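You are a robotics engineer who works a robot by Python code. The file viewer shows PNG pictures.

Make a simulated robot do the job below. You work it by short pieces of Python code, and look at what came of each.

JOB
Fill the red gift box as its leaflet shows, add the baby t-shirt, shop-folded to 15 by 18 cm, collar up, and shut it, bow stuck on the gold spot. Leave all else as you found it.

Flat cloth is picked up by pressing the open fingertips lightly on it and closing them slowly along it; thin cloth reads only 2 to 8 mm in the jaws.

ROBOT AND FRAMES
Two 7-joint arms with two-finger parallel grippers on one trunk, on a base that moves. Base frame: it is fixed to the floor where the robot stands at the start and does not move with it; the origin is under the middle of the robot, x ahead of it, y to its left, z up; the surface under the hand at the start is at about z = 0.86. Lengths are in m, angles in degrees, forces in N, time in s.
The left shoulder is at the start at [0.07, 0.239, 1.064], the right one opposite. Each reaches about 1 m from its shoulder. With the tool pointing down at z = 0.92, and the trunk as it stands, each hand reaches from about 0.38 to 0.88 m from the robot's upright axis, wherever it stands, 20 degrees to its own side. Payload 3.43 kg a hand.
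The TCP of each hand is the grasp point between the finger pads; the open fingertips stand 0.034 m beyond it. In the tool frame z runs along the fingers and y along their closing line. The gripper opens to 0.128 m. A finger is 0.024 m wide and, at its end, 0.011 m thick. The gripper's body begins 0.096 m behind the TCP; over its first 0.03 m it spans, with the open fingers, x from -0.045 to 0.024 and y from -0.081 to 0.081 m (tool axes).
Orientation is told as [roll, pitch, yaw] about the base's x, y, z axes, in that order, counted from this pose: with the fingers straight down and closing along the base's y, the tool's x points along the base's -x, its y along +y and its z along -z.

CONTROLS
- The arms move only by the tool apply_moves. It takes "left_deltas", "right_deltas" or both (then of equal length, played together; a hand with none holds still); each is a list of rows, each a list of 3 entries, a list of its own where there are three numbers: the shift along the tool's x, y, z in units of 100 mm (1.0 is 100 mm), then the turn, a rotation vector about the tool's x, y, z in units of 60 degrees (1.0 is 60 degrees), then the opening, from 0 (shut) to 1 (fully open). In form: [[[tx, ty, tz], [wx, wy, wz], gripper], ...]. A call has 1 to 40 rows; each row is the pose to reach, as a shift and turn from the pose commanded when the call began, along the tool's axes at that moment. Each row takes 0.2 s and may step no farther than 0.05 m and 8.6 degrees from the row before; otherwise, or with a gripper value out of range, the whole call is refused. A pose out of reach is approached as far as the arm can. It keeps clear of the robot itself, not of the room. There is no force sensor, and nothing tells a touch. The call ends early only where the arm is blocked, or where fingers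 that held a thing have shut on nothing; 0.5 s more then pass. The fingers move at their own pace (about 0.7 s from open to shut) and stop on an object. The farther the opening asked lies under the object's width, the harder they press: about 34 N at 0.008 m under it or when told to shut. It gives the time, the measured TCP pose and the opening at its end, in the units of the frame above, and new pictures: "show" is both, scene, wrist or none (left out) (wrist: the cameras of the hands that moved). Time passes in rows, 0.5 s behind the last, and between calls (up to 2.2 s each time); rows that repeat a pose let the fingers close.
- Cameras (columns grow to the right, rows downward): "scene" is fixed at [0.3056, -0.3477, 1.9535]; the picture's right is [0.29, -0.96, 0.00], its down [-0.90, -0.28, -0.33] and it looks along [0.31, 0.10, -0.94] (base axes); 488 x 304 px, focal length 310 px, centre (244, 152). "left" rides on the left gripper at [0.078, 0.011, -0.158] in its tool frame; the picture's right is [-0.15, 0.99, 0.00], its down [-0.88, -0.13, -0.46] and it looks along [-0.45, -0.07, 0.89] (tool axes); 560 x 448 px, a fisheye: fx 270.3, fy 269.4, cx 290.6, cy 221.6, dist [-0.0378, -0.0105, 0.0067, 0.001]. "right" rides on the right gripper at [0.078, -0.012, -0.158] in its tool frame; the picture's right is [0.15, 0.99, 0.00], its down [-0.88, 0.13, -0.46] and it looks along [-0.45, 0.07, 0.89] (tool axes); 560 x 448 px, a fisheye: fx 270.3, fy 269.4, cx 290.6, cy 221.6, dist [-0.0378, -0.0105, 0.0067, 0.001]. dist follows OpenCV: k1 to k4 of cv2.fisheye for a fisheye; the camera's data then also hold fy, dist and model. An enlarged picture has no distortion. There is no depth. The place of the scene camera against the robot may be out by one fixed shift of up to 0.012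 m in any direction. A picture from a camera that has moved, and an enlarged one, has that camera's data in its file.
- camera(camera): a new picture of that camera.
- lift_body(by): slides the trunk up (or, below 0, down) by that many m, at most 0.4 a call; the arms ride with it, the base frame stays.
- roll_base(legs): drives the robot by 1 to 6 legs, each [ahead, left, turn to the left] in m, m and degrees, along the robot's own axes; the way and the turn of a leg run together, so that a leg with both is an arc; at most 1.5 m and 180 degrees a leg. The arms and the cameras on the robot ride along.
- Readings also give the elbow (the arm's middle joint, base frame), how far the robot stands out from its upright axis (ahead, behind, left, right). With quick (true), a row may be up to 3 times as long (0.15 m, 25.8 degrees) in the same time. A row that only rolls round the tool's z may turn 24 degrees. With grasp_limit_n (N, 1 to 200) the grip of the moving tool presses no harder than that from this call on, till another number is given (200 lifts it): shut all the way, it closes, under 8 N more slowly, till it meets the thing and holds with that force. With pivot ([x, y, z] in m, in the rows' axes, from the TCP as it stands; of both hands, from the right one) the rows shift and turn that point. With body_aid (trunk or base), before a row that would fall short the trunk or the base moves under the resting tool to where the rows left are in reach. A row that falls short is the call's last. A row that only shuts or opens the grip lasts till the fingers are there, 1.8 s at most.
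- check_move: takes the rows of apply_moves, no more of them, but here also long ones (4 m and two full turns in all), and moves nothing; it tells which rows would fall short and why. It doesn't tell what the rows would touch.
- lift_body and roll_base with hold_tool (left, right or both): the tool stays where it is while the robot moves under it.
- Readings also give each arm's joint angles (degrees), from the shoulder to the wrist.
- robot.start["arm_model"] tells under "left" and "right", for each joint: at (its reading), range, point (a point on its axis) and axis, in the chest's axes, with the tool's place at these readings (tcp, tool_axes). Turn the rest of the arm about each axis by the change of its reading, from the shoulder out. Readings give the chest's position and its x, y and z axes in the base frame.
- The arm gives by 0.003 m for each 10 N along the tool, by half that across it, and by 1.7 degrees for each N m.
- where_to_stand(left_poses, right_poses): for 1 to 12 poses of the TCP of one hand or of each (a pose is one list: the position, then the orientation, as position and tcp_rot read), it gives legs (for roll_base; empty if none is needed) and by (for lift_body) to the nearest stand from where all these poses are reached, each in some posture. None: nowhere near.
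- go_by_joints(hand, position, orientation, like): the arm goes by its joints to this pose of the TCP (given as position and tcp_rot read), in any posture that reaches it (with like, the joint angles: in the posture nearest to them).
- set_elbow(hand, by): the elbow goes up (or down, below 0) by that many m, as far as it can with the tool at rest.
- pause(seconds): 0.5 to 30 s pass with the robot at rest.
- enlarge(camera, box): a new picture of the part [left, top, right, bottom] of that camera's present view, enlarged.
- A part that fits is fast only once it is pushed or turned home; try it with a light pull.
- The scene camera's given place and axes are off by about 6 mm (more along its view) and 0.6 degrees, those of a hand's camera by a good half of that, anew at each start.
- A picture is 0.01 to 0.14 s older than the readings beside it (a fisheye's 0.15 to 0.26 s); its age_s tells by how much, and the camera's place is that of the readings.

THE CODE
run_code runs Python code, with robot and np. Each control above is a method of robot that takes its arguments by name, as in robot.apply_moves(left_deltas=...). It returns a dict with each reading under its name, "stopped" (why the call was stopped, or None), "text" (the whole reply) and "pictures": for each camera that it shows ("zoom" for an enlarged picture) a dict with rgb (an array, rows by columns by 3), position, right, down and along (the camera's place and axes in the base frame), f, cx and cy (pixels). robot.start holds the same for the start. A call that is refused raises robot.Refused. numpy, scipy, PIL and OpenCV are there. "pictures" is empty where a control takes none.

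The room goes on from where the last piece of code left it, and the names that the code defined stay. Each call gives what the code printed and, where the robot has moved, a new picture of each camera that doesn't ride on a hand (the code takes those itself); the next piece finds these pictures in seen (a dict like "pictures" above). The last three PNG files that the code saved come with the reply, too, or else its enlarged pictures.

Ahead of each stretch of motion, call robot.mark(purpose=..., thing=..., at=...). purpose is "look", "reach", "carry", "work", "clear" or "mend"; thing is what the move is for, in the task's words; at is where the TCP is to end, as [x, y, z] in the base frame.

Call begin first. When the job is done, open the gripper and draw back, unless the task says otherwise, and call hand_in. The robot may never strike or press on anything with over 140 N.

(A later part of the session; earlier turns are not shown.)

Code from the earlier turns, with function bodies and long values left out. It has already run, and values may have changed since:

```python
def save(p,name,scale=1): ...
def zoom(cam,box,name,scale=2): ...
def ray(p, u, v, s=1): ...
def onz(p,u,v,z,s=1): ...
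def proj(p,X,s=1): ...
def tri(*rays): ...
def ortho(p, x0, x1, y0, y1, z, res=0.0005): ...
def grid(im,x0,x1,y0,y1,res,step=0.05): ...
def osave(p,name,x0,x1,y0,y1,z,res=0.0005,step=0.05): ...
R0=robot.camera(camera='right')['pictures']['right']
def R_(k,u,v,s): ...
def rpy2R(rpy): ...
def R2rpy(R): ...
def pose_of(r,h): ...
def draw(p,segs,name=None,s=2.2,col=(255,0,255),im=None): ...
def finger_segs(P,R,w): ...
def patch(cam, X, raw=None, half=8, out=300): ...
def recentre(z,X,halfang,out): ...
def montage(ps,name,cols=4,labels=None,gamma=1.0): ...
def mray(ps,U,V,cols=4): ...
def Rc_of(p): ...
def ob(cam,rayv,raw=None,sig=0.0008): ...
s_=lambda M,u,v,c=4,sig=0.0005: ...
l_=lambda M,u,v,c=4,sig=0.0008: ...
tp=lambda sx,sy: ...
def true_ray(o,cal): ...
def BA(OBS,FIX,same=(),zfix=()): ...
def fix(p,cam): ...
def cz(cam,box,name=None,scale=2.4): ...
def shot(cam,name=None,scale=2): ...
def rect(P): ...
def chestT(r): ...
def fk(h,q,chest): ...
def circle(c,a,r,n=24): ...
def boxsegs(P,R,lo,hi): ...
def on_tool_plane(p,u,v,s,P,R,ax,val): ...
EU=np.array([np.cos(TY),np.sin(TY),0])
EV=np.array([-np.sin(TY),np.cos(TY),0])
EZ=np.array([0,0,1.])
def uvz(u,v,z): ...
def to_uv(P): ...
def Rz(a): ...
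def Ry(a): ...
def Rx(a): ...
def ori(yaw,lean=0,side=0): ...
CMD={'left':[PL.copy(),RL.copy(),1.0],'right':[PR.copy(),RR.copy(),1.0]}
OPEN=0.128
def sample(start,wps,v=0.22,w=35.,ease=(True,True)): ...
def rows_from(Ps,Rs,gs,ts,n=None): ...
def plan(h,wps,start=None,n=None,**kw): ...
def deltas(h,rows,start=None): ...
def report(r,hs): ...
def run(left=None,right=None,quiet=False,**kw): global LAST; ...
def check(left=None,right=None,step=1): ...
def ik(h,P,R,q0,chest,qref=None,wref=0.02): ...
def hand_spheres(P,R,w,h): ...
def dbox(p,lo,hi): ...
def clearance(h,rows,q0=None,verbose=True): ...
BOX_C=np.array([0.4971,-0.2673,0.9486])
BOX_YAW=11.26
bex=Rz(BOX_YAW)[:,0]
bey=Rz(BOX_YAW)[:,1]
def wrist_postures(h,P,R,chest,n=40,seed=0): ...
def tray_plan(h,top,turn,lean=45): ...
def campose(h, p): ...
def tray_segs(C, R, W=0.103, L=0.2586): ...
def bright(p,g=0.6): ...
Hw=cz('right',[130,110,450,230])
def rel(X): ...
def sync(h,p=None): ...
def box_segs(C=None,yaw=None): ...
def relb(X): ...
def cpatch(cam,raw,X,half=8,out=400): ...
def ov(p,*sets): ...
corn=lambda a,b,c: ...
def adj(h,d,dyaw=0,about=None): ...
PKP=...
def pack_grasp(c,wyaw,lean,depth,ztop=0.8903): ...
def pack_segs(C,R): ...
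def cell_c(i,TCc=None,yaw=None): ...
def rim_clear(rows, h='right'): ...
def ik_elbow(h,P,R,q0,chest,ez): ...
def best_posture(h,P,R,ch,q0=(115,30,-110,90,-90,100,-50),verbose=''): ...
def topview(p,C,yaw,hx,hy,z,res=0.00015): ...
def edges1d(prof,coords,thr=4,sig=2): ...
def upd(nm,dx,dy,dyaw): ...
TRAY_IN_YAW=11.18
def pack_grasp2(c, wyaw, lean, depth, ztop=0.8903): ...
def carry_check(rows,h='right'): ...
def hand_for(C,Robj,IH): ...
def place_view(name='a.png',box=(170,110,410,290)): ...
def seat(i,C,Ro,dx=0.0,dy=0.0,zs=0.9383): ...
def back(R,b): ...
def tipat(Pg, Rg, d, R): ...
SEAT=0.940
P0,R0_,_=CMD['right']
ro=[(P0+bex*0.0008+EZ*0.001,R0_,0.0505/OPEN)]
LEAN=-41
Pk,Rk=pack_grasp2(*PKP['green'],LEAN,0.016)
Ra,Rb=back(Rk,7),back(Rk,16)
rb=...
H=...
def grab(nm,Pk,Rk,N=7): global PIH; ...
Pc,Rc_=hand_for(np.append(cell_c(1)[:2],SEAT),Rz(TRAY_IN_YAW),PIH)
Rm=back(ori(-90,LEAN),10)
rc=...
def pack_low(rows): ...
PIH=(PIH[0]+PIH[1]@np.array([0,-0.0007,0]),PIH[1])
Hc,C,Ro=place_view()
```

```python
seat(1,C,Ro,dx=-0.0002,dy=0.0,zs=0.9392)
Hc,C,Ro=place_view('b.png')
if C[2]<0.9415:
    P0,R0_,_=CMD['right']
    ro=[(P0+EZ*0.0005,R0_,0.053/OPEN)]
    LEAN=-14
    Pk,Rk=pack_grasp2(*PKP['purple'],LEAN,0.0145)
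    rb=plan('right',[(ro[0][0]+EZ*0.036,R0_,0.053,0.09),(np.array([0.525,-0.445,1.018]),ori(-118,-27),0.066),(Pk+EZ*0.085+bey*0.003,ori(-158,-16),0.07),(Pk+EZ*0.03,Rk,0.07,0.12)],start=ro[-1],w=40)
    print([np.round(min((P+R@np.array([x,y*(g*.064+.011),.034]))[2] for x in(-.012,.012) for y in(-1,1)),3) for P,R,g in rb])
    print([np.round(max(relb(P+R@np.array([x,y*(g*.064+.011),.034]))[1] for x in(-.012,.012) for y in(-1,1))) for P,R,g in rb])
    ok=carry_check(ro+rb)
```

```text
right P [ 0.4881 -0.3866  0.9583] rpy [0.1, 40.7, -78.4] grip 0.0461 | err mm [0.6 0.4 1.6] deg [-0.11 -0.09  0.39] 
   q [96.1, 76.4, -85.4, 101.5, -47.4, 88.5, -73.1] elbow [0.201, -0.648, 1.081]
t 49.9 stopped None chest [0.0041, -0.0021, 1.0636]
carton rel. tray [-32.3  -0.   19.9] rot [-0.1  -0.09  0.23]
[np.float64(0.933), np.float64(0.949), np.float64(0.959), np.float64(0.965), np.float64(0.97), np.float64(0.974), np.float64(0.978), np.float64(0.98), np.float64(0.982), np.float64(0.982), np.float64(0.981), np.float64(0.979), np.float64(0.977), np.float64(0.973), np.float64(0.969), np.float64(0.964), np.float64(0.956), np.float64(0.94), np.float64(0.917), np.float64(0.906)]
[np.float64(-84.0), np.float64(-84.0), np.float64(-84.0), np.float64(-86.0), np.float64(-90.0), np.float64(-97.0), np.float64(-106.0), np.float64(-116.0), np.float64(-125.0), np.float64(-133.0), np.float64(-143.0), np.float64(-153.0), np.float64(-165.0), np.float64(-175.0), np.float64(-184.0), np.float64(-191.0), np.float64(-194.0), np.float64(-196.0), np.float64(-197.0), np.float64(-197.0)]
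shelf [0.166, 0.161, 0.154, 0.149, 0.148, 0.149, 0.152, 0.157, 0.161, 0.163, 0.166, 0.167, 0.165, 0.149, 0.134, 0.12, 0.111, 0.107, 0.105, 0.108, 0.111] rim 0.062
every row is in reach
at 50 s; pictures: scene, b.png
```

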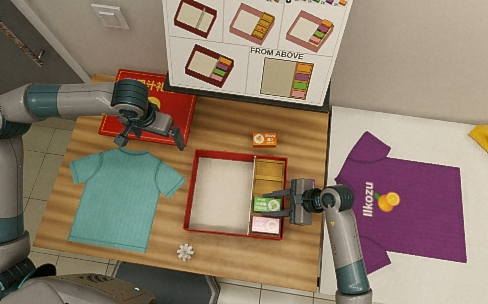

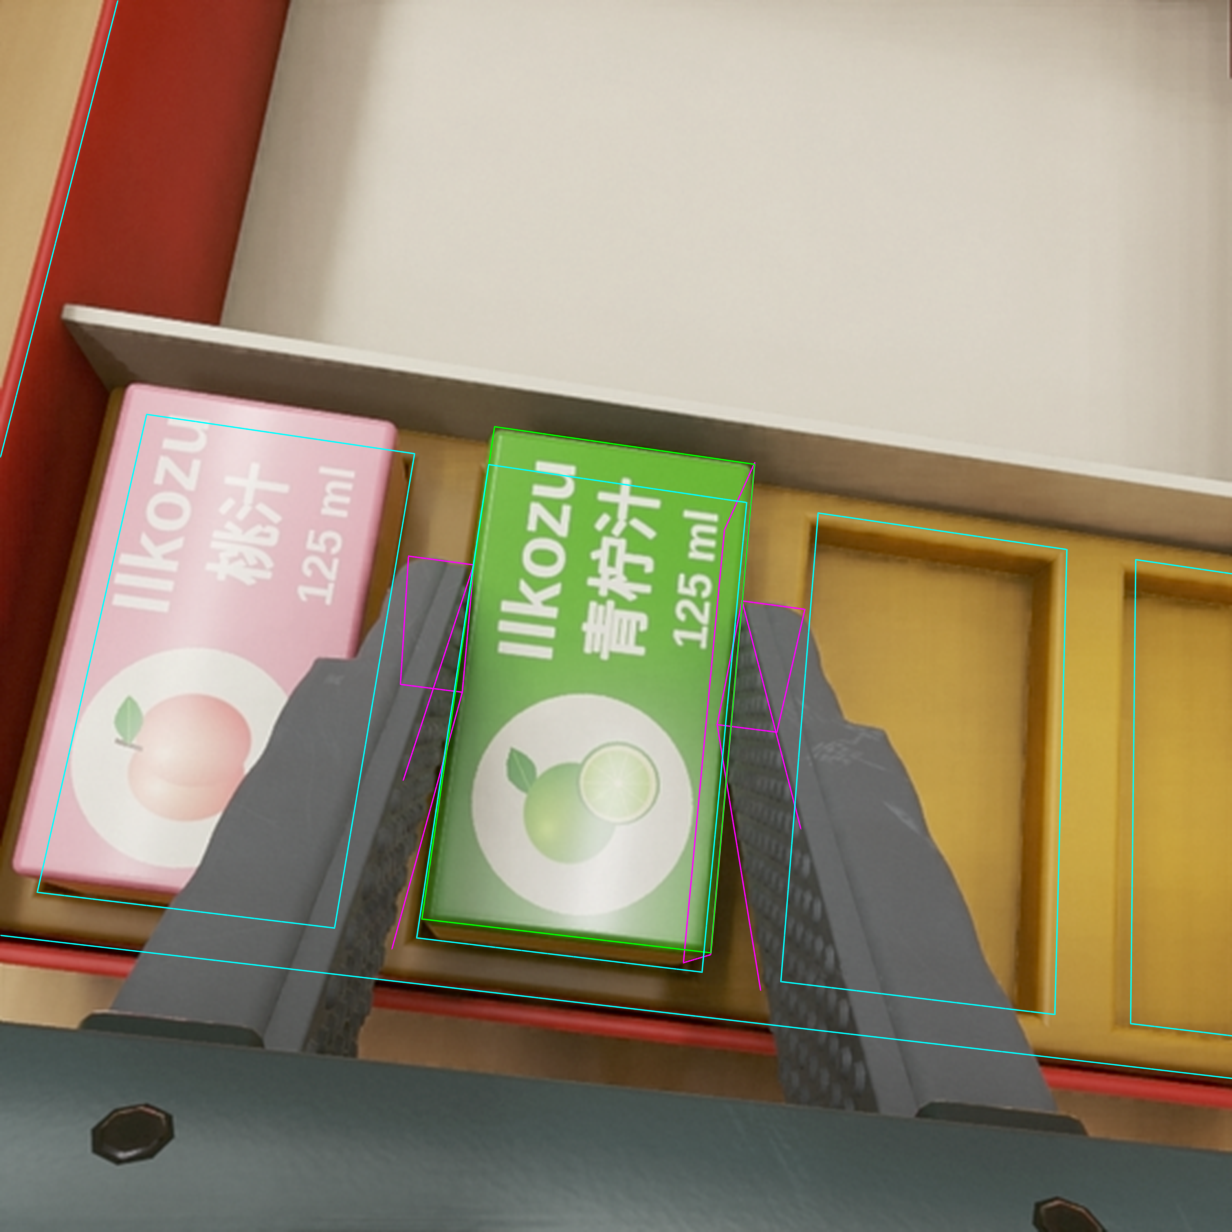

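```python
robot.mark(purpose='clear',thing='green juice carton',at=list(map(float,ro[0][0]+EZ*0.036)))
r=run(right=ro,quiet=True)
if r['right_grip_width']>0.049:
    robot.mark(purpose='reach',thing='purple juice carton',at=list(map(float,Pk)))
    r=run(right=rb)
    H=shot('right'); Hz=cz('right',[170,110,410,290]); P,R=campose('right',H)
    draw(bright(Hz,.8),pack_segs(np.append(PKP['purple'][0],0.8903),Rz(PKP['purple'][1]))+finger_segs(P,R,r['right_grip_width']),'a.png')
```

```text
right P [ 0.5785 -0.5001  0.9433] rpy [0.2, 14.0, -164.2] grip 0.0701 | err mm [1.1 0.5 1.6] deg [-0.19 -0.05  0.05] 
   q [106.9, 73.8, -93.5, 101.9, -86.2, 87.8, 12.6] elbow [0.215, -0.642, 1.105]
t 55.0 stopped None chest [0.004, -0.002, 1.0623]
at 55 s; pictures: scene, a.png
```

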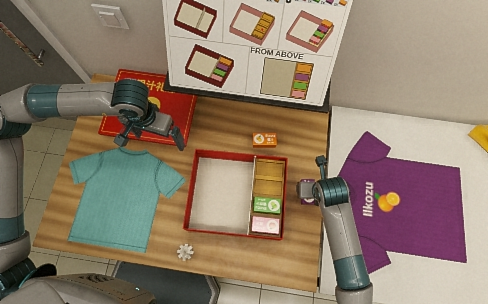

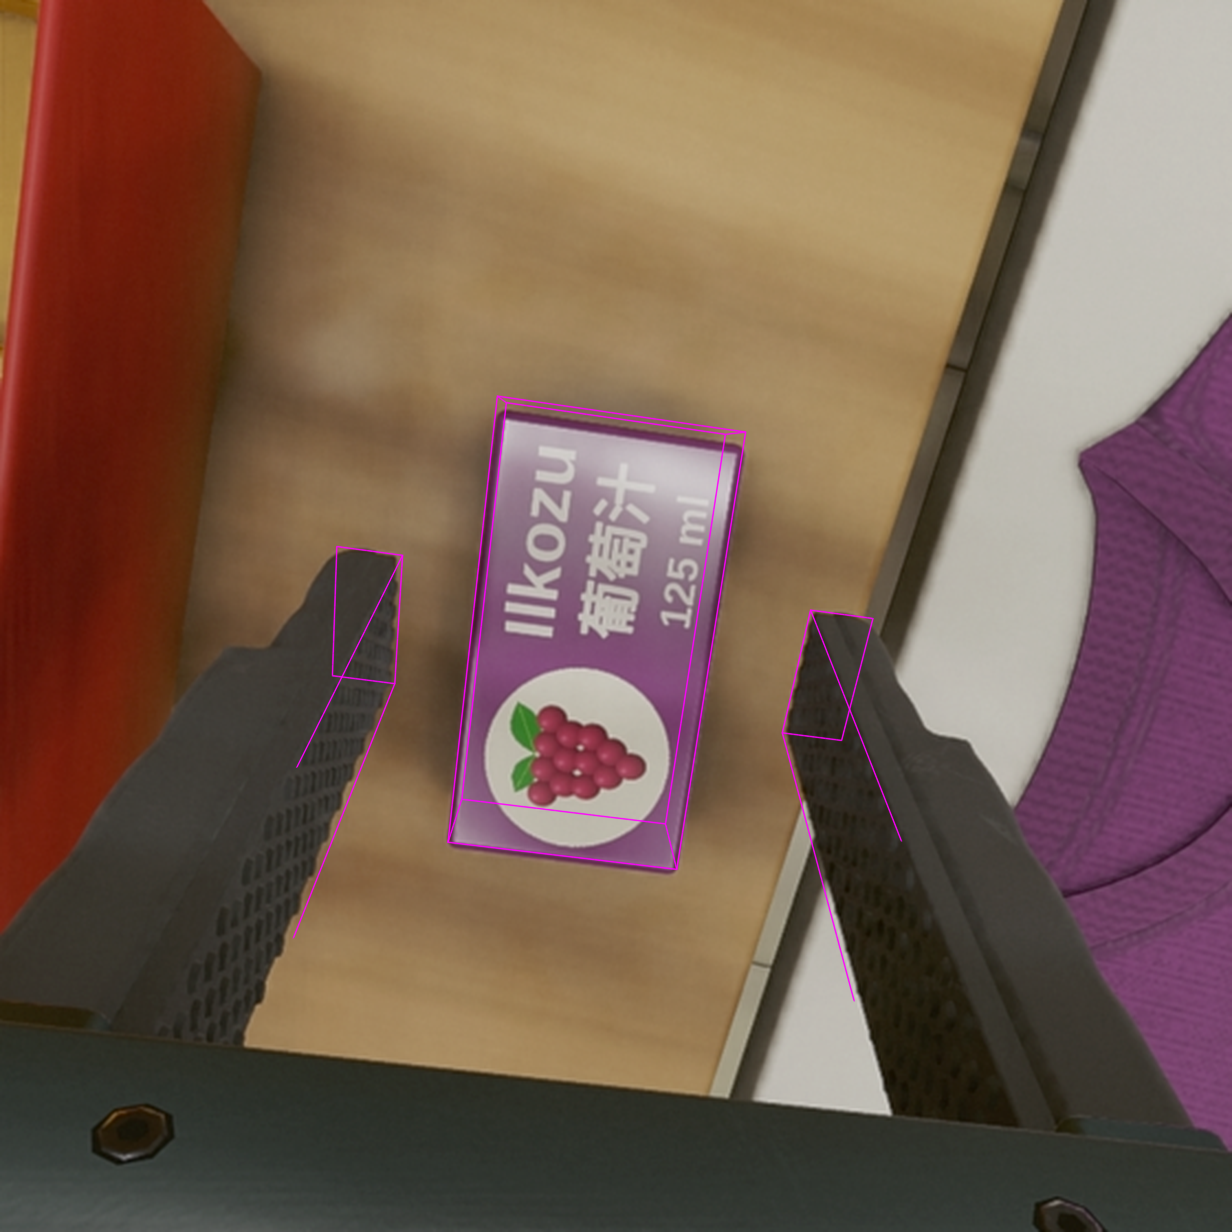

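```python
sync('right',H); upd('purple',0,-1.4,0)
Pk,Rk=pack_grasp2(*PKP['purple'],LEAN,0.0145)
w=grab('purple',Pk,Rk)
Pc,Rc_=hand_for(np.append(cell_c(2)[:2],SEAT),Rz(TRAY_IN_YAW),PIH)
rc=plan('right',[(Pk+EZ*0.008,Rk,0,0.05),(Pk+EZ*0.098+bey*0.004,ori(-155,LEAN),0,.16),((Pk+Pc)/2+EZ*0.09,ori(-118,LEAN),0),(Pc+EZ*0.054-bey*0.004,Rc_,0),(Pc+EZ*0.022,Rc_,0,0.07)],w=40)
print(pack_low(rc))
if carry_check(rc) and 0.043<w<0.048:
    robot.mark(purpose='carry',thing='purple juice carton',at=list(map(float,Pc)))
    r=run(right=rc)
    Hc,C,Ro=place_view()
```

```text
sync right [ 0.1 -0.6  1.5] reading-cam [1.  1.1 0.2]
right P [ 0.5777 -0.4996  0.9119] rpy [0.3, 13.9, -164.2] grip 0.0461 | err mm [1.6 1.4 0.2] deg [-0.31  0.02  0.03] 
   q [103.7, 74.7, -94.2, 103.3, -88.0, 84.3, 13.0] elbow [0.211, -0.644, 1.094]
t 57.5 stopped None chest [0.0041, -0.002, 1.0622]
[(-0.008, -0.218, -0.27, -0.086), (-0.008, -0.218, -0.27, -0.077), (-0.009, -0.216, -0.271, -0.052), (-0.01, -0.213, -0.271, -0.018), (-0.011, -0.208, -0.272, 0.006), (-0.012, -0.202, -0.271, 0.013), (-0.013, -0.191, -0.266, 0.017), (-0.013, -0.176, -0.257, 0.021), (-0.013, -0.159, -0.246, 0.024), (-0.012, -0.142, -0.234, 0.026), (-0.011, -0.127, -0.222, 0.026), (-0.009, -0.115, -0.212, 0.026), (-0.006, -0.102, -0.199, 0.026), (-0.002, -0.089, -0.185, 0.024), (0.002, -0.078, -0.171, 0.022), (0.006, -0.07, -0.159, 0.02), (0.009, -0.065, -0.151, 0.017), (0.009, -0.062, -0.148, 0.013), (0.009, -0.06, -0.146, 0.004), (0.009, -0.059, -0.145, -0.01), (0.009, -0.059, -0.145, -0.017)]
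shelf [0.126, 0.121, 0.11, 0.103, 0.104, 0.106, 0.109, 0.113, 0.117, 0.116, 0.108, 0.1, 0.093, 0.086, 0.08, 0.077, 0.075, 0.075, 0.078, 0.082, 0.085] rim 0.053
every row is in reach
right P [ 0.5497 -0.3646  0.9828] rpy [0.4, 13.9, -78.5] grip 0.0461 | err mm [ 0.5  0.7 -0.7] deg [-0.06 -0.18  0.18] 
   q [105.2, 62.7, -86.9, 101.7, -67.8, 97.2, -58.6] elbow [0.287, -0.605, 1.124]
t 62.2 stopped None chest [0.0044, -0.0018, 1.0627]
carton rel. tray [32.7 -0.2 40.8] rot [-0.04 -0.16  0.16]
at 62 s; pictures: scene, b.png, a.png
```

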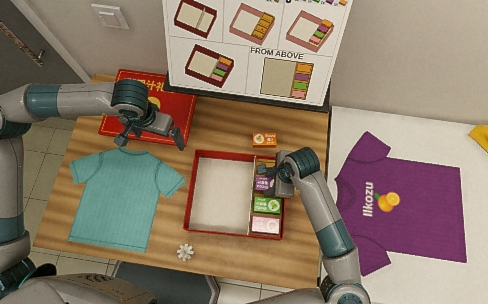

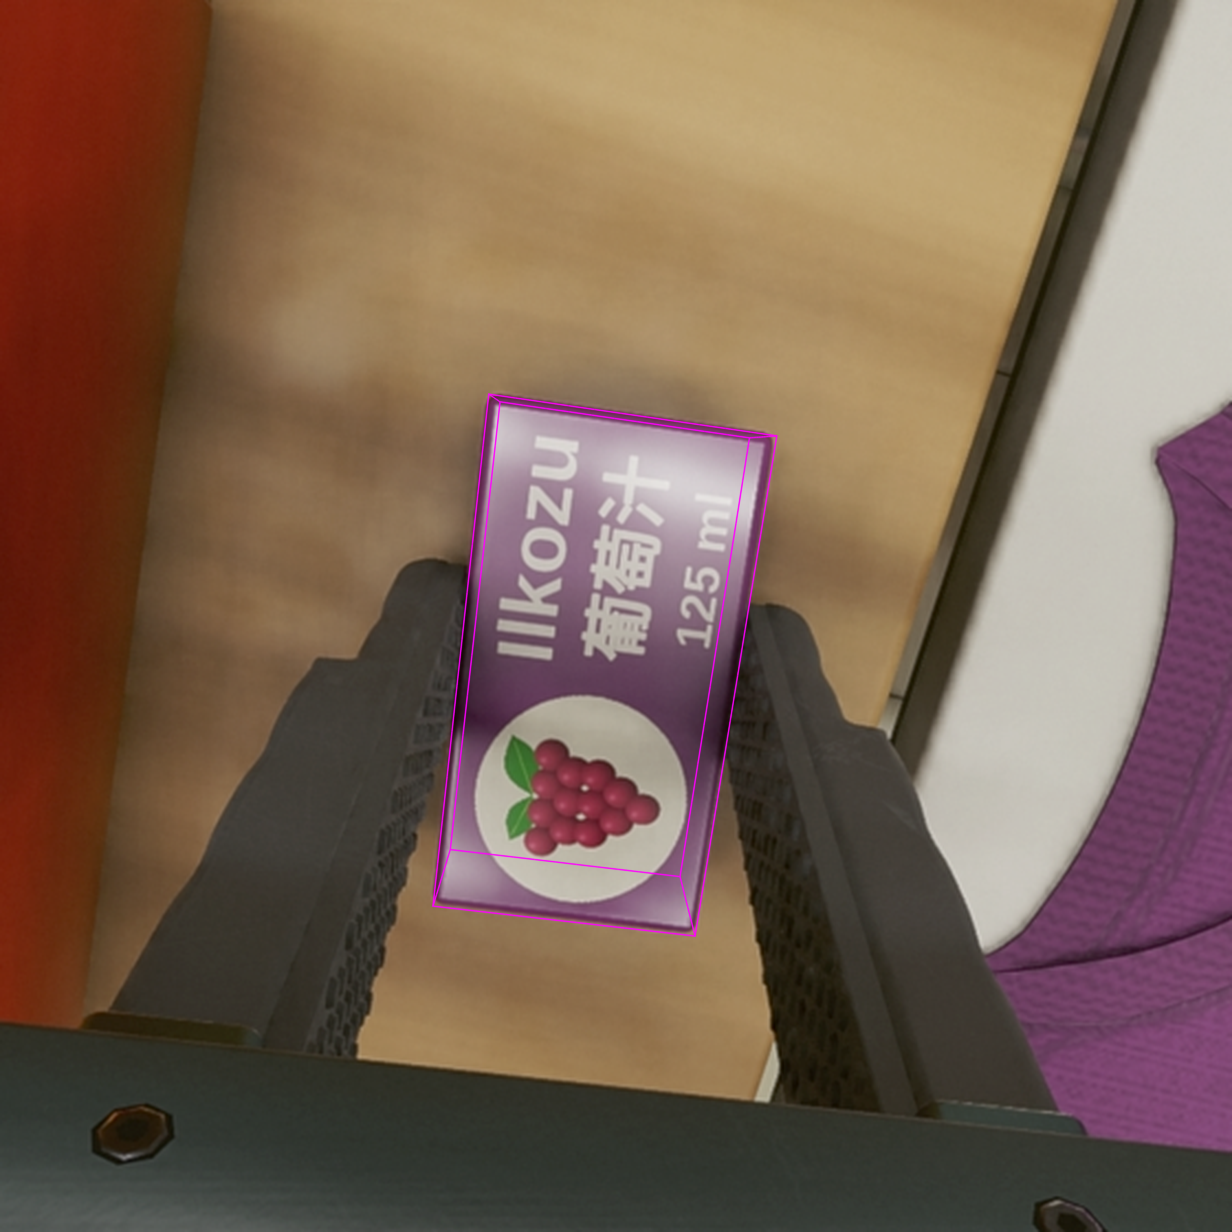

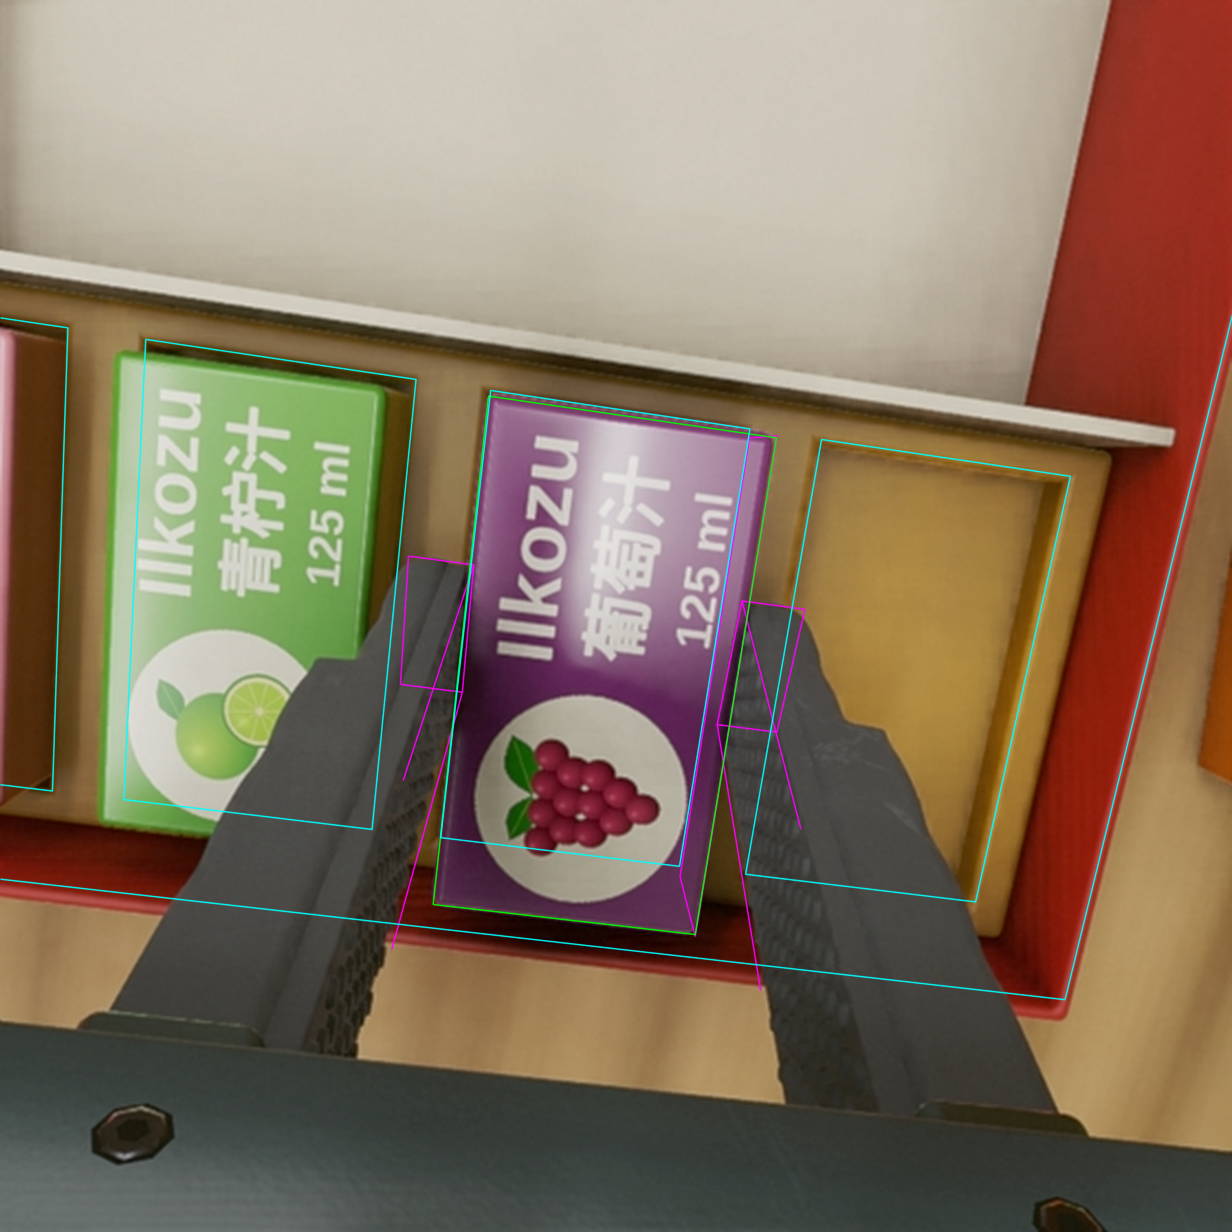

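```python
seat(2,C,Ro,dx=-0.0006,dy=0.0,zs=0.9394)
Hc,C,Ro=place_view('b.png')
Hs=cz('right',[470,200,560,400]); print(Hs['f'],Hs['cx'],Hs['cy'],Hs['position'])
SHs=[[uvz(.6586,-.558,1.178),uvz(.6586,-.101,1.178)],[uvz(.6586,-.558,1.178),uvz(.885,-.558,1.178)]]
draw(bright(Hs,.7),SHs,'a.png')
H=shot('right','c.png')
```

```text
right P [ 0.5487 -0.3642  0.9621] rpy [0.5, 14.0, -78.5] grip 0.0461 | err mm [0.8 1.2 0.5] deg [ 0.06 -0.25  0.31] 
   q [103.2, 63.4, -87.2, 103.1, -69.1, 95.2, -58.8] elbow [0.285, -0.608, 1.115]
t 63.6 stopped None chest [0.0043, -0.0018, 1.0627]
carton rel. tray [31.8  0.3 19.9] rot [ 0.02 -0.21  0.16]
245.3 33.8 33.8 [ 0.5316 -0.3271  1.1345]
at 64 s; pictures: scene, b.png, a.png, c.png
```

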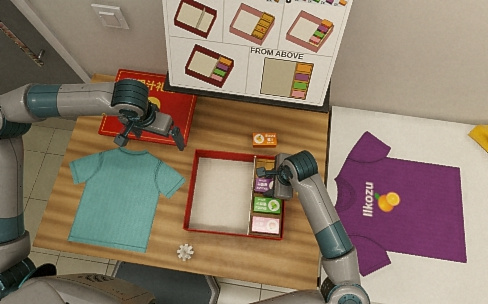

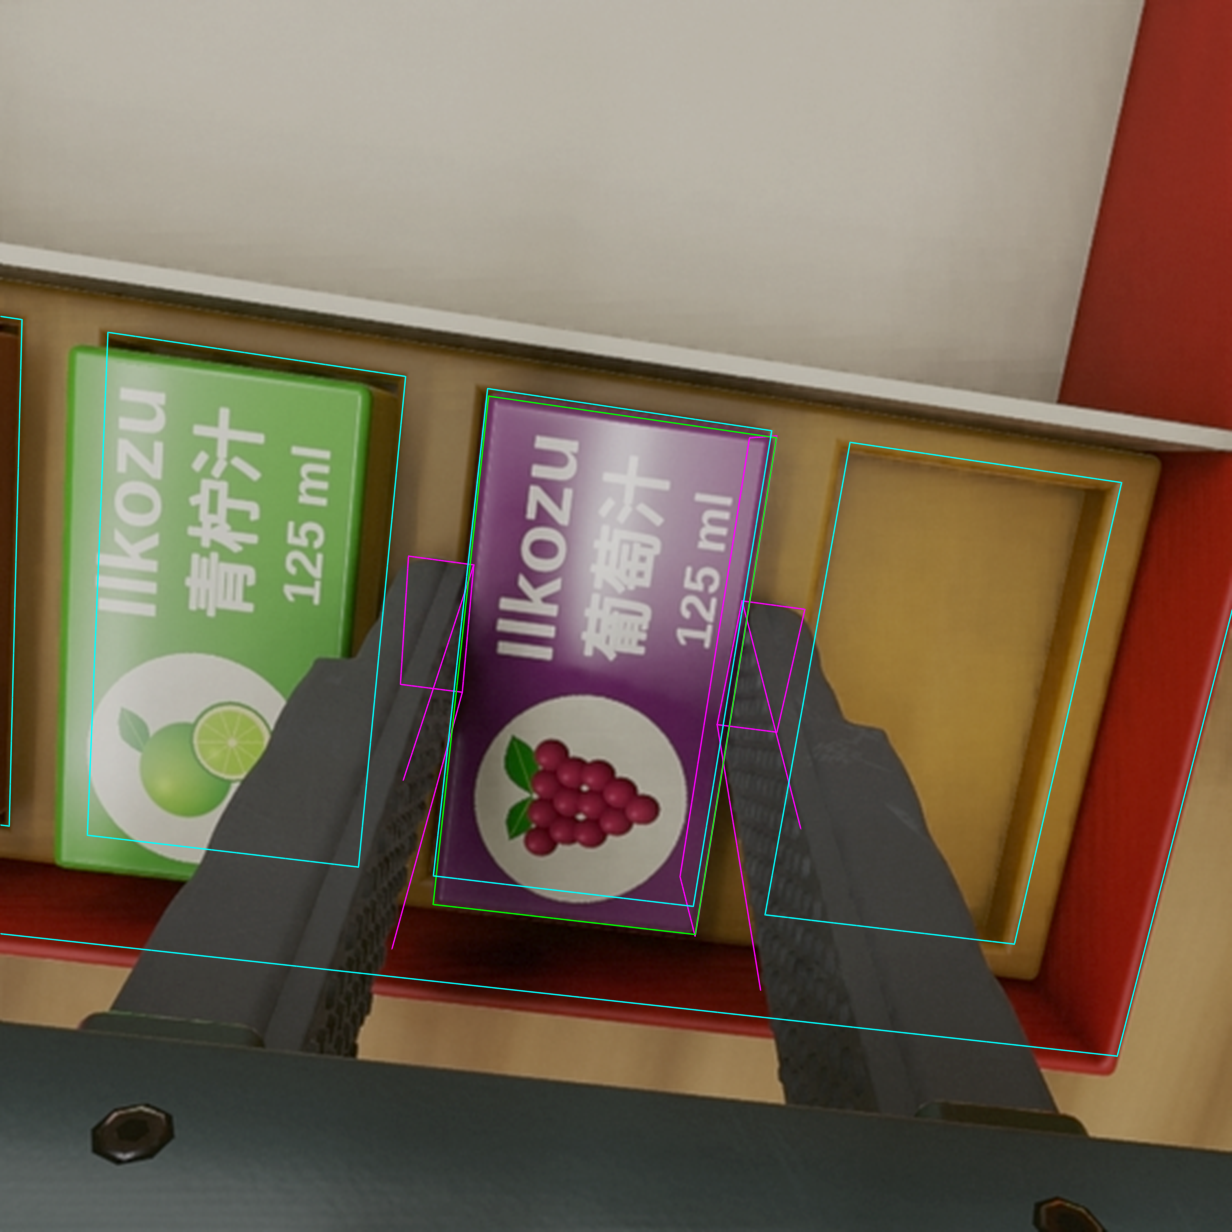

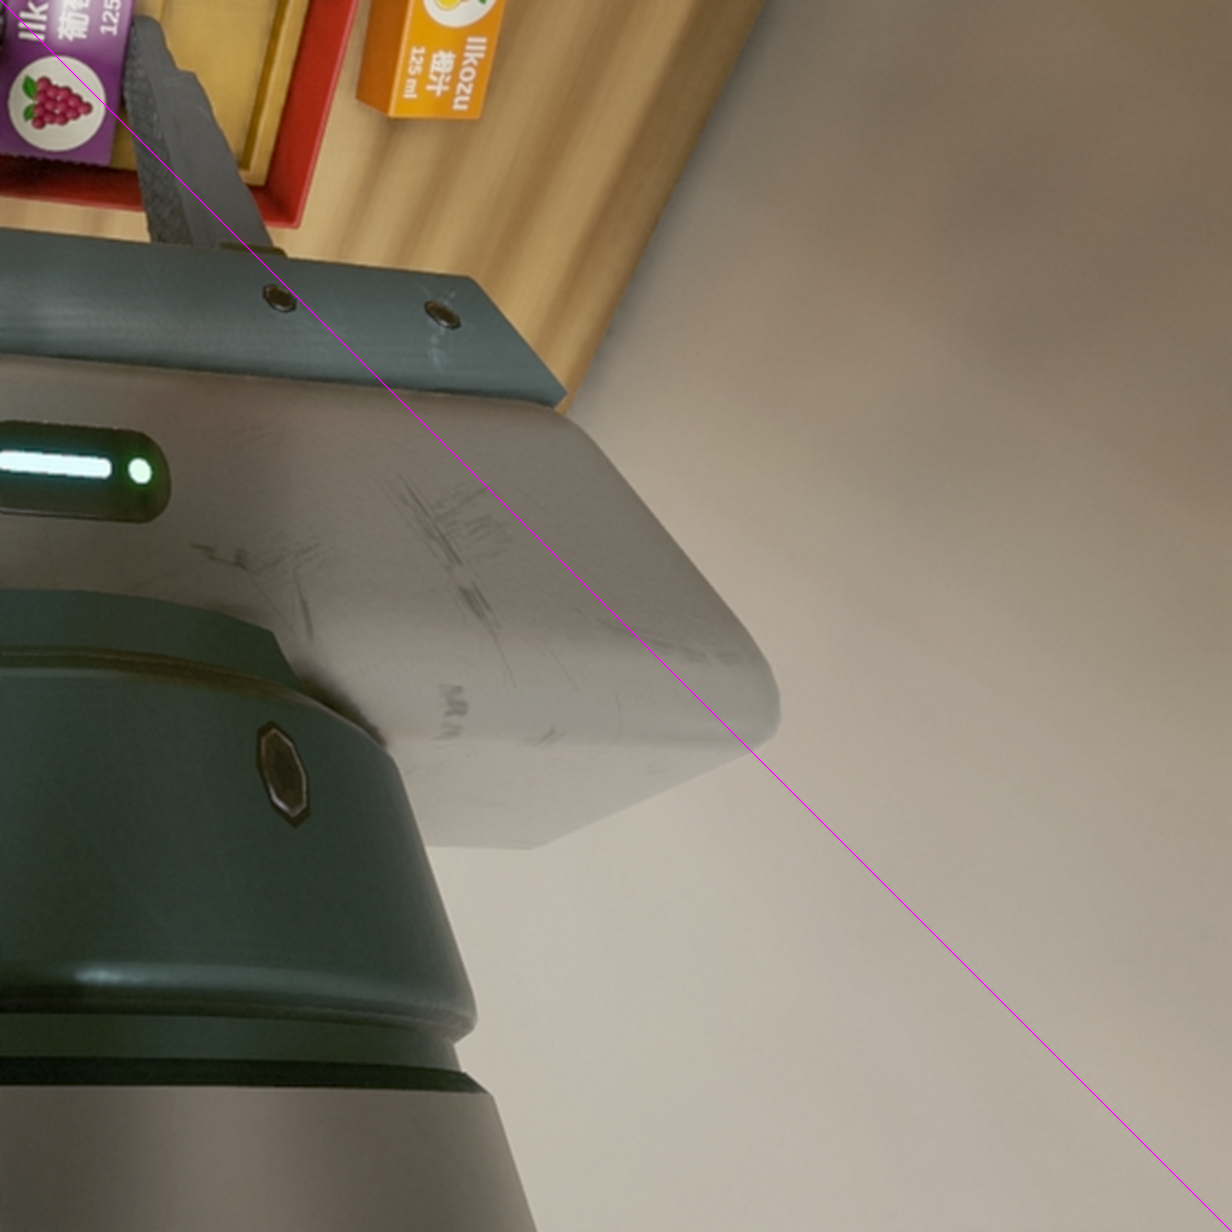

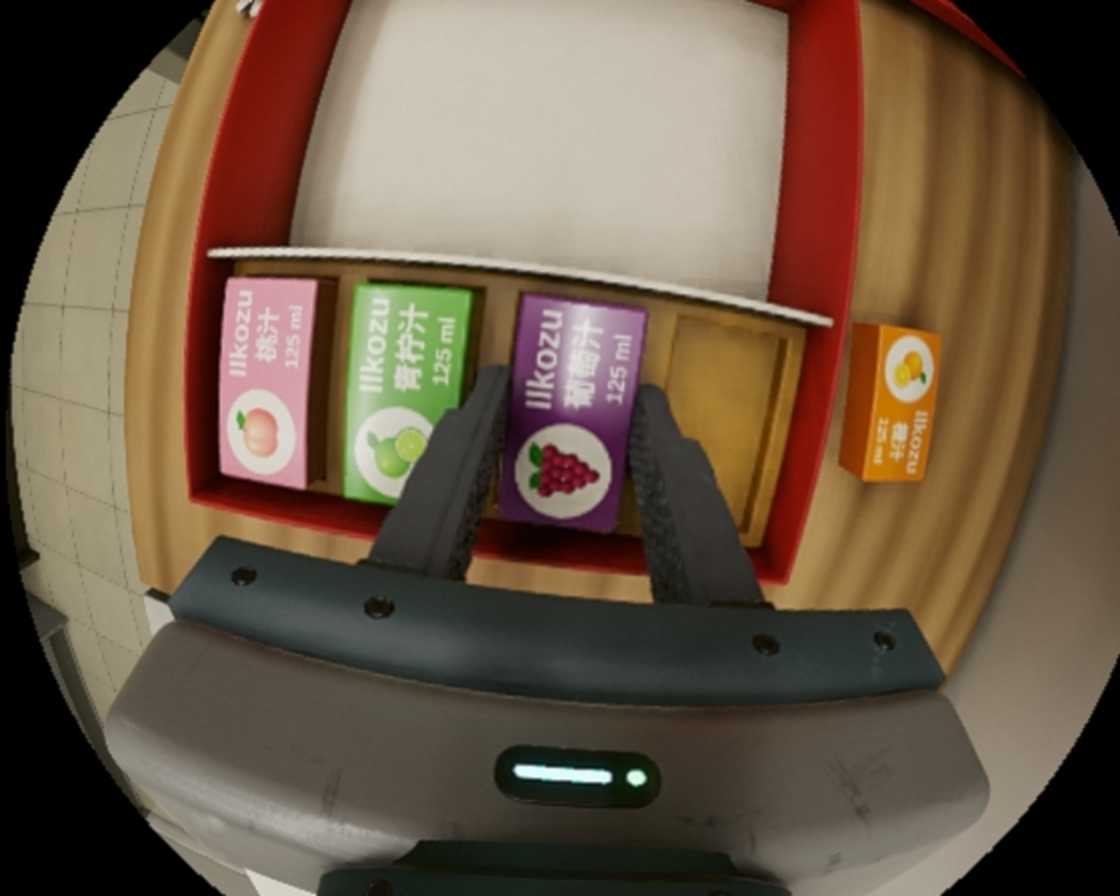

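```python
Hold=dict(R0); Hold.update({k:Hw[k] for k in('position','right','down','along')})
for u,v in ((140,803),(165,820),(230,865),(300,890),(975,835),(900,875),(820,890),(106,720),(90,760)):
    o,d=ray(Hold,u,v,2)
    print((u,v),[np.round(to_uv(o+d*(uu-o@EU)/(d@EU)),3) for uu in (0.66,0.75,0.88)])
for z in (1.0,1.05,1.1,1.13,1.16):
    print(z,[np.round(proj(Hs,uvz(uu,-0.53,z),2.2)[0]) for uu in (0.72,0.78,0.87)],[np.round(proj(Hold,uvz(uu,-0.53,z),2)[0]) for uu in (0.72,0.78,0.87)])
Hs2=cz('right',[540,300,560,448]); print(Hs2['f'],Hs2['cx'],Hs2['cy']); save(bright(Hs2,.7),'a.png',1.5)
```

```text
(140, 803) [array([ 0.66 , -0.447,  1.088]), array([ 0.75 , -0.527,  1.151]), array([ 0.88 , -0.643,  1.243])]
(165, 820) [array([ 0.66 , -0.439,  1.089]), array([ 0.75 , -0.512,  1.153]), array([ 0.88 , -0.617,  1.246])]
(230, 865) [array([ 0.66 , -0.422,  1.093]), array([ 0.75 , -0.478,  1.161]), array([ 0.88 , -0.558,  1.259])]
(300, 890) [array([ 0.66 , -0.406,  1.092]), array([ 0.75 , -0.445,  1.159]), array([ 0.88 , -0.501,  1.257])]
(975, 835) [array([ 0.66 , -0.253,  1.084]), array([ 0.75 , -0.14 ,  1.143]), array([0.88 , 0.023, 1.228])]
(900, 875) [array([ 0.66 , -0.279,  1.087]), array([ 0.75 , -0.191,  1.15 ]), array([ 0.88 , -0.065,  1.241])]
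(820, 890) [array([ 0.66 , -0.302,  1.085]), array([ 0.75 , -0.238,  1.145]), array([ 0.88 , -0.145,  1.233])]
(106, 720) [array([ 0.66 , -0.457,  1.071]), array([ 0.75 , -0.547,  1.117]), array([ 0.88 , -0.677,  1.184])]
(90, 760) [array([ 0.66 , -0.464,  1.084]), array([ 0.75 , -0.561,  1.144]), array([ 0.88 , -0.702,  1.231])]
1.0 [array([695., 478.]), array([850., 497.]), array([1066.,  524.])] [array([115., 449.]), array([192., 487.]), array([271., 521.])]
1.05 [array([933., 675.]), array([1134.,  694.]), array([1408.,  720.])] [array([ 91., 578.]), array([174., 592.]), array([258., 601.])]
1.1 [array([1451., 1104.]), array([1733., 1108.]), array([2099., 1114.])] [array([ 86., 703.]), array([168., 693.]), array([251., 679.])]
1.13 [array([2213., 1734.]), array([2568., 1685.]), array([2998., 1627.])] [array([ 89., 772.]), array([168., 749.]), array([250., 723.])]
1.16 [array([4792., 3868.]), array([5052., 3403.]), array([5308., 2944.])] [array([ 97., 833.]), array([172., 801.]), array([250., 765.])]
336.0 -160.8 -160.8
at 64 s; pictures: a.png
```

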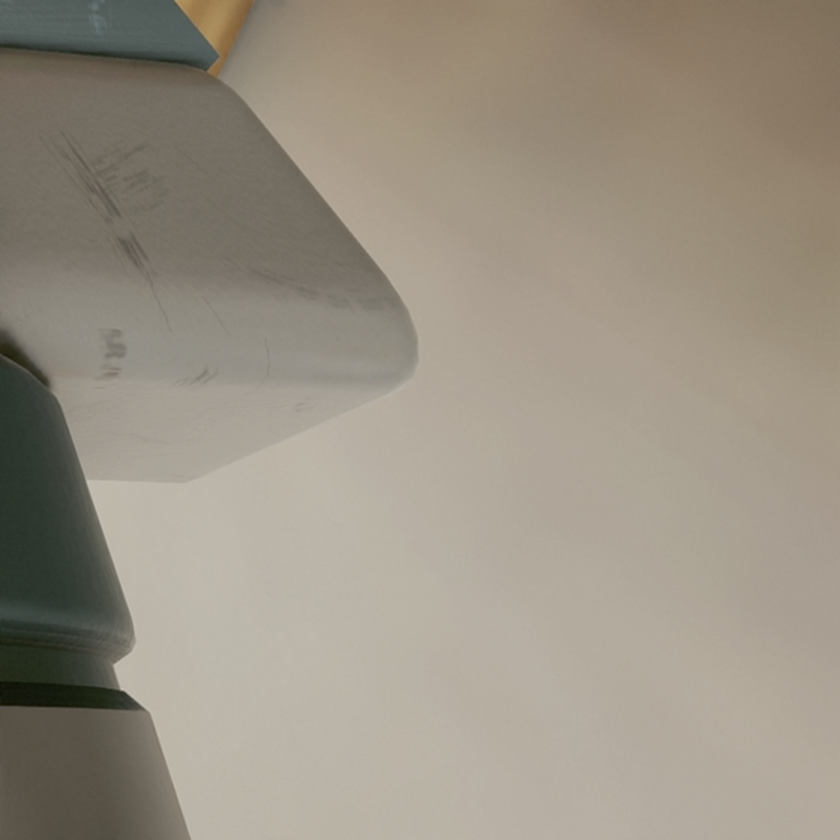

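```python
P0,R0_,_=CMD['right']
ro=[(P0+EZ*0.0005,R0_,0.053/OPEN)]
LEAN=-44
Pk,Rk=pack_grasp2(*PKP['orange'],LEAN,0.0145)
Ra=back(Rk,9); Rb=back(ori(-76,-40),24)
rb=plan('right',[(ro[0][0]+EZ*0.034,R0_,0.053,0.09),(tipat(Pk,Rk,EZ*0.112-EU*0.10-EV*0.01,back(ori(-78,-30),14)),back(ori(-78,-30),14),0.066),(tipat(Pk,Rk,EZ*0.098-EU*0.035,Rb),Rb,0.068),(tipat(Pk,Rk,EZ*0.028-EU*0.002,Ra),Ra,0.07,0.12)],start=ro[-1])
rg=plan('right',[(Pk,Rk,0.058,0.06)],start=rb[-1])
print([np.round(relb(P+R@np.array([-.012,-g*.064-.011,.034]))[[0,2]]) for P,R,g in rb])
carry_check(ro+rb+rg)
def body_low(rows):
    return [np.round(relb(P+R@np.array([-.024,-.075,-.096]))) for P,R,g in rows]
print(body_low(rb[-4:]+rg))
```

```text
[array([ -7., 936.]), array([ -7., 951.]), array([ -6., 963.]), array([ 10., 973.]), array([ 39., 979.]), array([ 69., 980.]), array([100., 974.]), array([133., 963.]), array([150., 952.]), array([162., 938.]), array([170., 923.]), array([172., 906.]), array([170., 897.])]
shelf [0.096, 0.091, 0.084, 0.08, 0.068, 0.05, 0.032, 0.016, 0.006, 0.012, 0.012, 0.004, 0.012, 0.021, 0.026, 0.035, 0.045, 0.05] rim 0.008
every row is in reach
[array([ 106., -175., 1014.]), array([ 121., -178.,  999.]), array([ 133., -181.,  985.]), array([ 138., -182.,  979.]), array([ 140., -183.,  976.]), array([ 144., -183.,  970.]), array([ 149., -183.,  964.]), array([ 151., -183.,  961.])]
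at 64 s; pictures: scene
```

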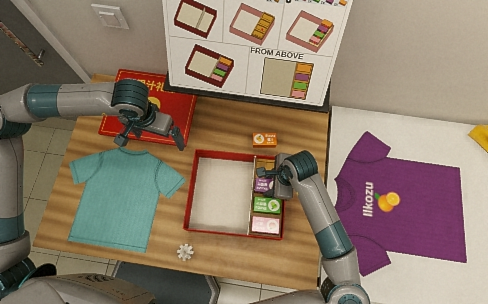

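```python
def finger_box_clear(rows,pack=False):
    # least distance of finger (and carton) points to the box walls, taken as solid 3 mm plates up to the rim
    out=[]
    walls=[((.1309,-.1576,-.09),(.1339,.1576,0)),((-.1339,-.1576,-.09),(-.1309,.1576,0)),((-.1339,-.1576,-.09),(.1339,-.1546,0)),((-.1339,.1546,-.09),(.1339,.1576,0)),((-.1339,-.0488,-.09),(.1339,-.0458,-.0065))]
    for P,R,g in rows:
        w=max(g*OPEN,0.046 if pack else 0)/2
        pts=[P+R@np.array([x,s*(w+t),z]) for x in(-.012,0,.012) for s in(-1,1) for z in np.linspace(-.096,.034,27) for t in (0,.011 if z>-.008 else .017)]
        pts+=[P+R@np.array([x,y,-.096]) for x in(-.024,.024) for y in np.linspace(-.081,.081,17)]
        if pack:
            C=P+R@PIH[0]; Ro=R@PIH[1]; pts+=[C+Ro@np.array([a*.023,b*.043,c]) for a in np.linspace(-1,1,7) for b in np.linspace(-1,1,11) for c in(-.03,-.015)]
        q=(np.array(pts)-BOX_C)@Rz(BOX_YAW)
        out.append(round(float(min(np.linalg.norm(np.maximum(0,np.maximum(np.array(lo)-q,q-np.array(hi))),axis=1).min() for lo,hi in walls)),3))
    return out
def via(d,b,yaw=None,lean=None):
    R=back(Rk if yaw is None else ori(yaw,lean),b); return tipat(Pk,Rk,d,R),R
rb=plan('right',[(ro[0][0]+EZ*0.036,R0_,0.053,0.09),(*via(EZ*0.118-EU*0.10-EV*0.012,20,-79,-32),0.064),(*via(EZ*0.116-EU*0.045-EV*0.012,32,-78,-42),0.066),(*via(EZ*0.07-EU*0.012-EV*0.006,27,-76,-46),0.068),(*via(EZ*0.03-EU*0.002,13),0.07,0.12)],start=ro[-1])
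rg=plan('right',[(Pk,Rk,0.058,0.06)],start=rb[-1],w=25)
print(finger_box_clear(rb+rg))
carry_check(ro+rb+rg)
```

```text
[0.037, 0.041, 0.047, 0.05, 0.049, 0.052, 0.053, 0.042, 0.026, 0.019, 0.015, 0.016, 0.02, 0.021, 0.024, 0.029, 0.031, 0.031]
shelf [0.096, 0.091, 0.084, 0.08, 0.074, 0.066, 0.057, 0.047, 0.039, 0.029, 0.015, 0.039, 0.031, 0.024, 0.02, 0.024, 0.034, 0.044, 0.05] rim 0.008
every row is in reach
at 64 s; pictures: scene
```

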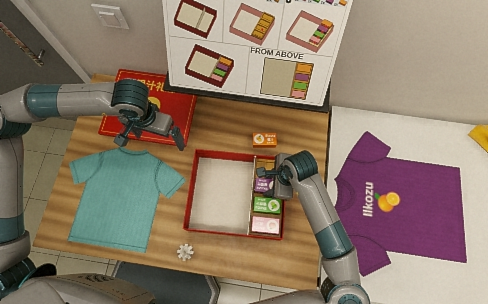

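```python
rb=plan('right',[(ro[0][0]+EZ*0.036,R0_,0.053,0.09),(*via(EZ*0.118-EU*0.10-EV*0.014,20,-79,-34),0.064),(*via(EZ*0.113-EU*0.045-EV*0.02,31,-79,-47),0.066),(*via(EZ*0.068-EU*0.012-EV*0.012,27,-77,-50),0.068),(*via(EZ*0.028-EU*0.002,12),0.07,0.12)],start=ro[-1],v=0.18)
fc=finger_box_clear(rb); print(fc)
if carry_check(ro+rb) and min(fc)>0.009:
    robot.mark(purpose='clear',thing='purple juice carton',at=list(map(float,ro[0][0]+EZ*0.036)))
    r=run(right=ro,quiet=True)
    if r['right_grip_width']>0.049:
        robot.mark(purpose='reach',thing='orange juice carton',at=list(map(float,Pk)))
        r=run(right=rb)
        H=shot('right'); Hz=cz('right',[170,110,410,290]); P,R=campose('right',H)
        draw(bright(Hz,.8),pack_segs(np.append(PKP['orange'][0],0.8903),Rz(PKP['orange'][1]))+finger_segs(P,R,r['right_grip_width']),'a.png')
```

```text
[0.037, 0.041, 0.047, 0.05, 0.049, 0.051, 0.054, 0.045, 0.03, 0.019, 0.017, 0.013, 0.015, 0.02, 0.022]
shelf [0.096, 0.091, 0.084, 0.08, 0.074, 0.067, 0.058, 0.048, 0.04, 0.032, 0.023, 0.031, 0.052, 0.043, 0.029, 0.021] rim 0.02
every row is in reach
right P [ 0.7225 -0.3156  0.9373] rpy [15.9, 41.2, -62.2] grip 0.0701 | err mm [1.1 0.8 0.5] deg [0.13 0.01 0.11] 
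   q [90.0, 44.7, -80.9, 57.8, -51.9, 89.7, -96.3] elbow [0.397, -0.518, 1.07]
t 67.8 stopped None chest [0.0048, -0.0017, 1.0649]
at 68 s; pictures: scene, a.png
```

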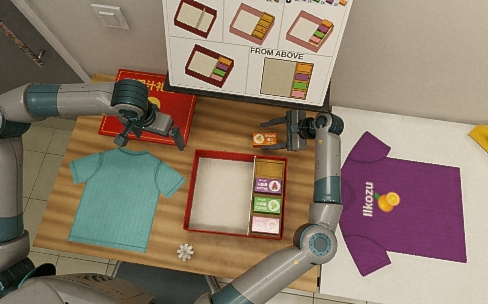

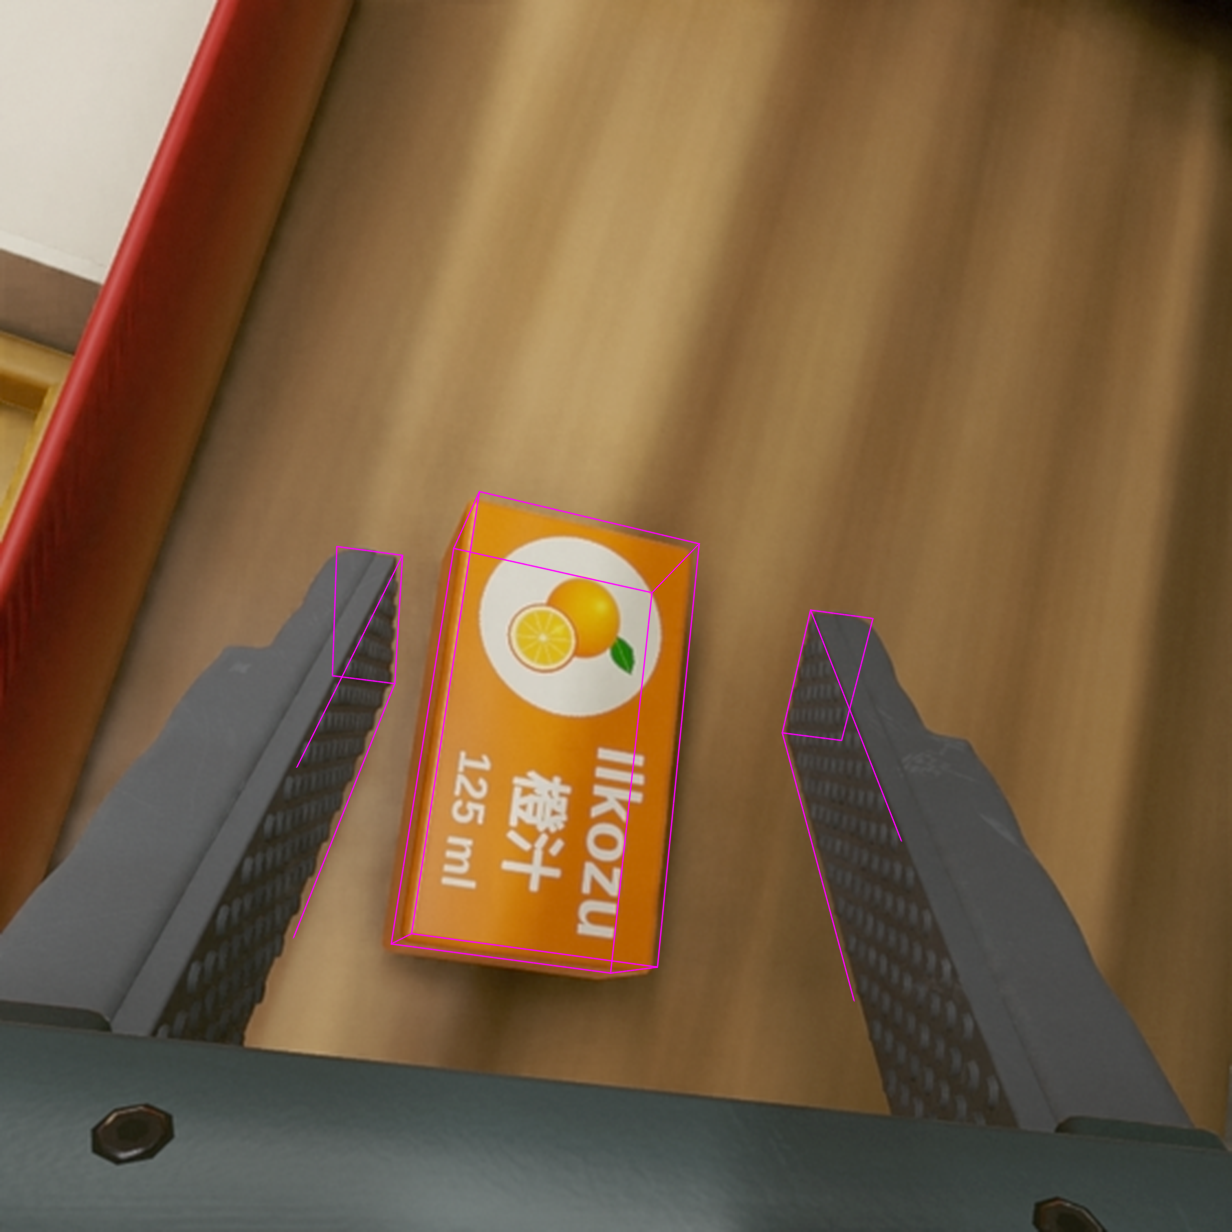

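```python
sync('right',H); upd('orange',-0.8,-1.1,0)
Pk,Rk=pack_grasp2(*PKP['orange'],LEAN,0.0145)
w=grab('orange',Pk,Rk)
Pc,Rc_=hand_for(np.append((cell_c(3)-bex*0.0015)[:2],SEAT),Rz(TRAY_IN_YAW),PIH)
rc=plan('right',[(Pk+EZ*0.008,Rk,0,0.05),(*via(EZ*0.04-EU*0.002-EV*0.003,15,-75,-47),0,0.12),(*via(EZ*0.085-EU*0.014-EV*0.014,28,-78,-51),0),(*via(EZ*0.125-EU*0.052-EV*0.022,29,-79,-50),0),(*via(EZ*0.128-EU*0.105-EV*0.028,12,-79,-46),0),(Pc+EZ*0.05-bex*0.003,Rc_,0,.12),(Pc+EZ*0.026,Rc_,0,0.06)],v=0.17)
print(finger_box_clear(rc,True)); ok=carry_check(rc)
```

```text
sync right [1.1 0.  0.3] reading-cam [-0.   0.7  0.2]
right P [ 0.7283 -0.3155  0.9084] rpy [0.0, 43.9, -73.0] grip 0.0461 | err mm [ 0.3  1.1 -0.2] deg [-0.1  -0.03  0.1 ] 
   q [89.3, 36.7, -83.5, 42.2, -51.3, 100.5, -96.1] elbow [0.433, -0.469, 1.065]
t 70.2 stopped None chest [0.0052, -0.0014, 1.0649]
[0.033, 0.037, 0.036, 0.031, 0.029, 0.03, 0.031, 0.031, 0.031, 0.036, 0.033, 0.019, 0.01, 0.008, 0.003]
shelf [0.047, 0.038, 0.03, 0.029, 0.042, 0.041, 0.017, 0.021, 0.028, 0.029, 0.028, 0.039, 0.049, 0.058, 0.061] rim 0.011
every row is in reach
at 70 s; pictures: scene, b.png
```

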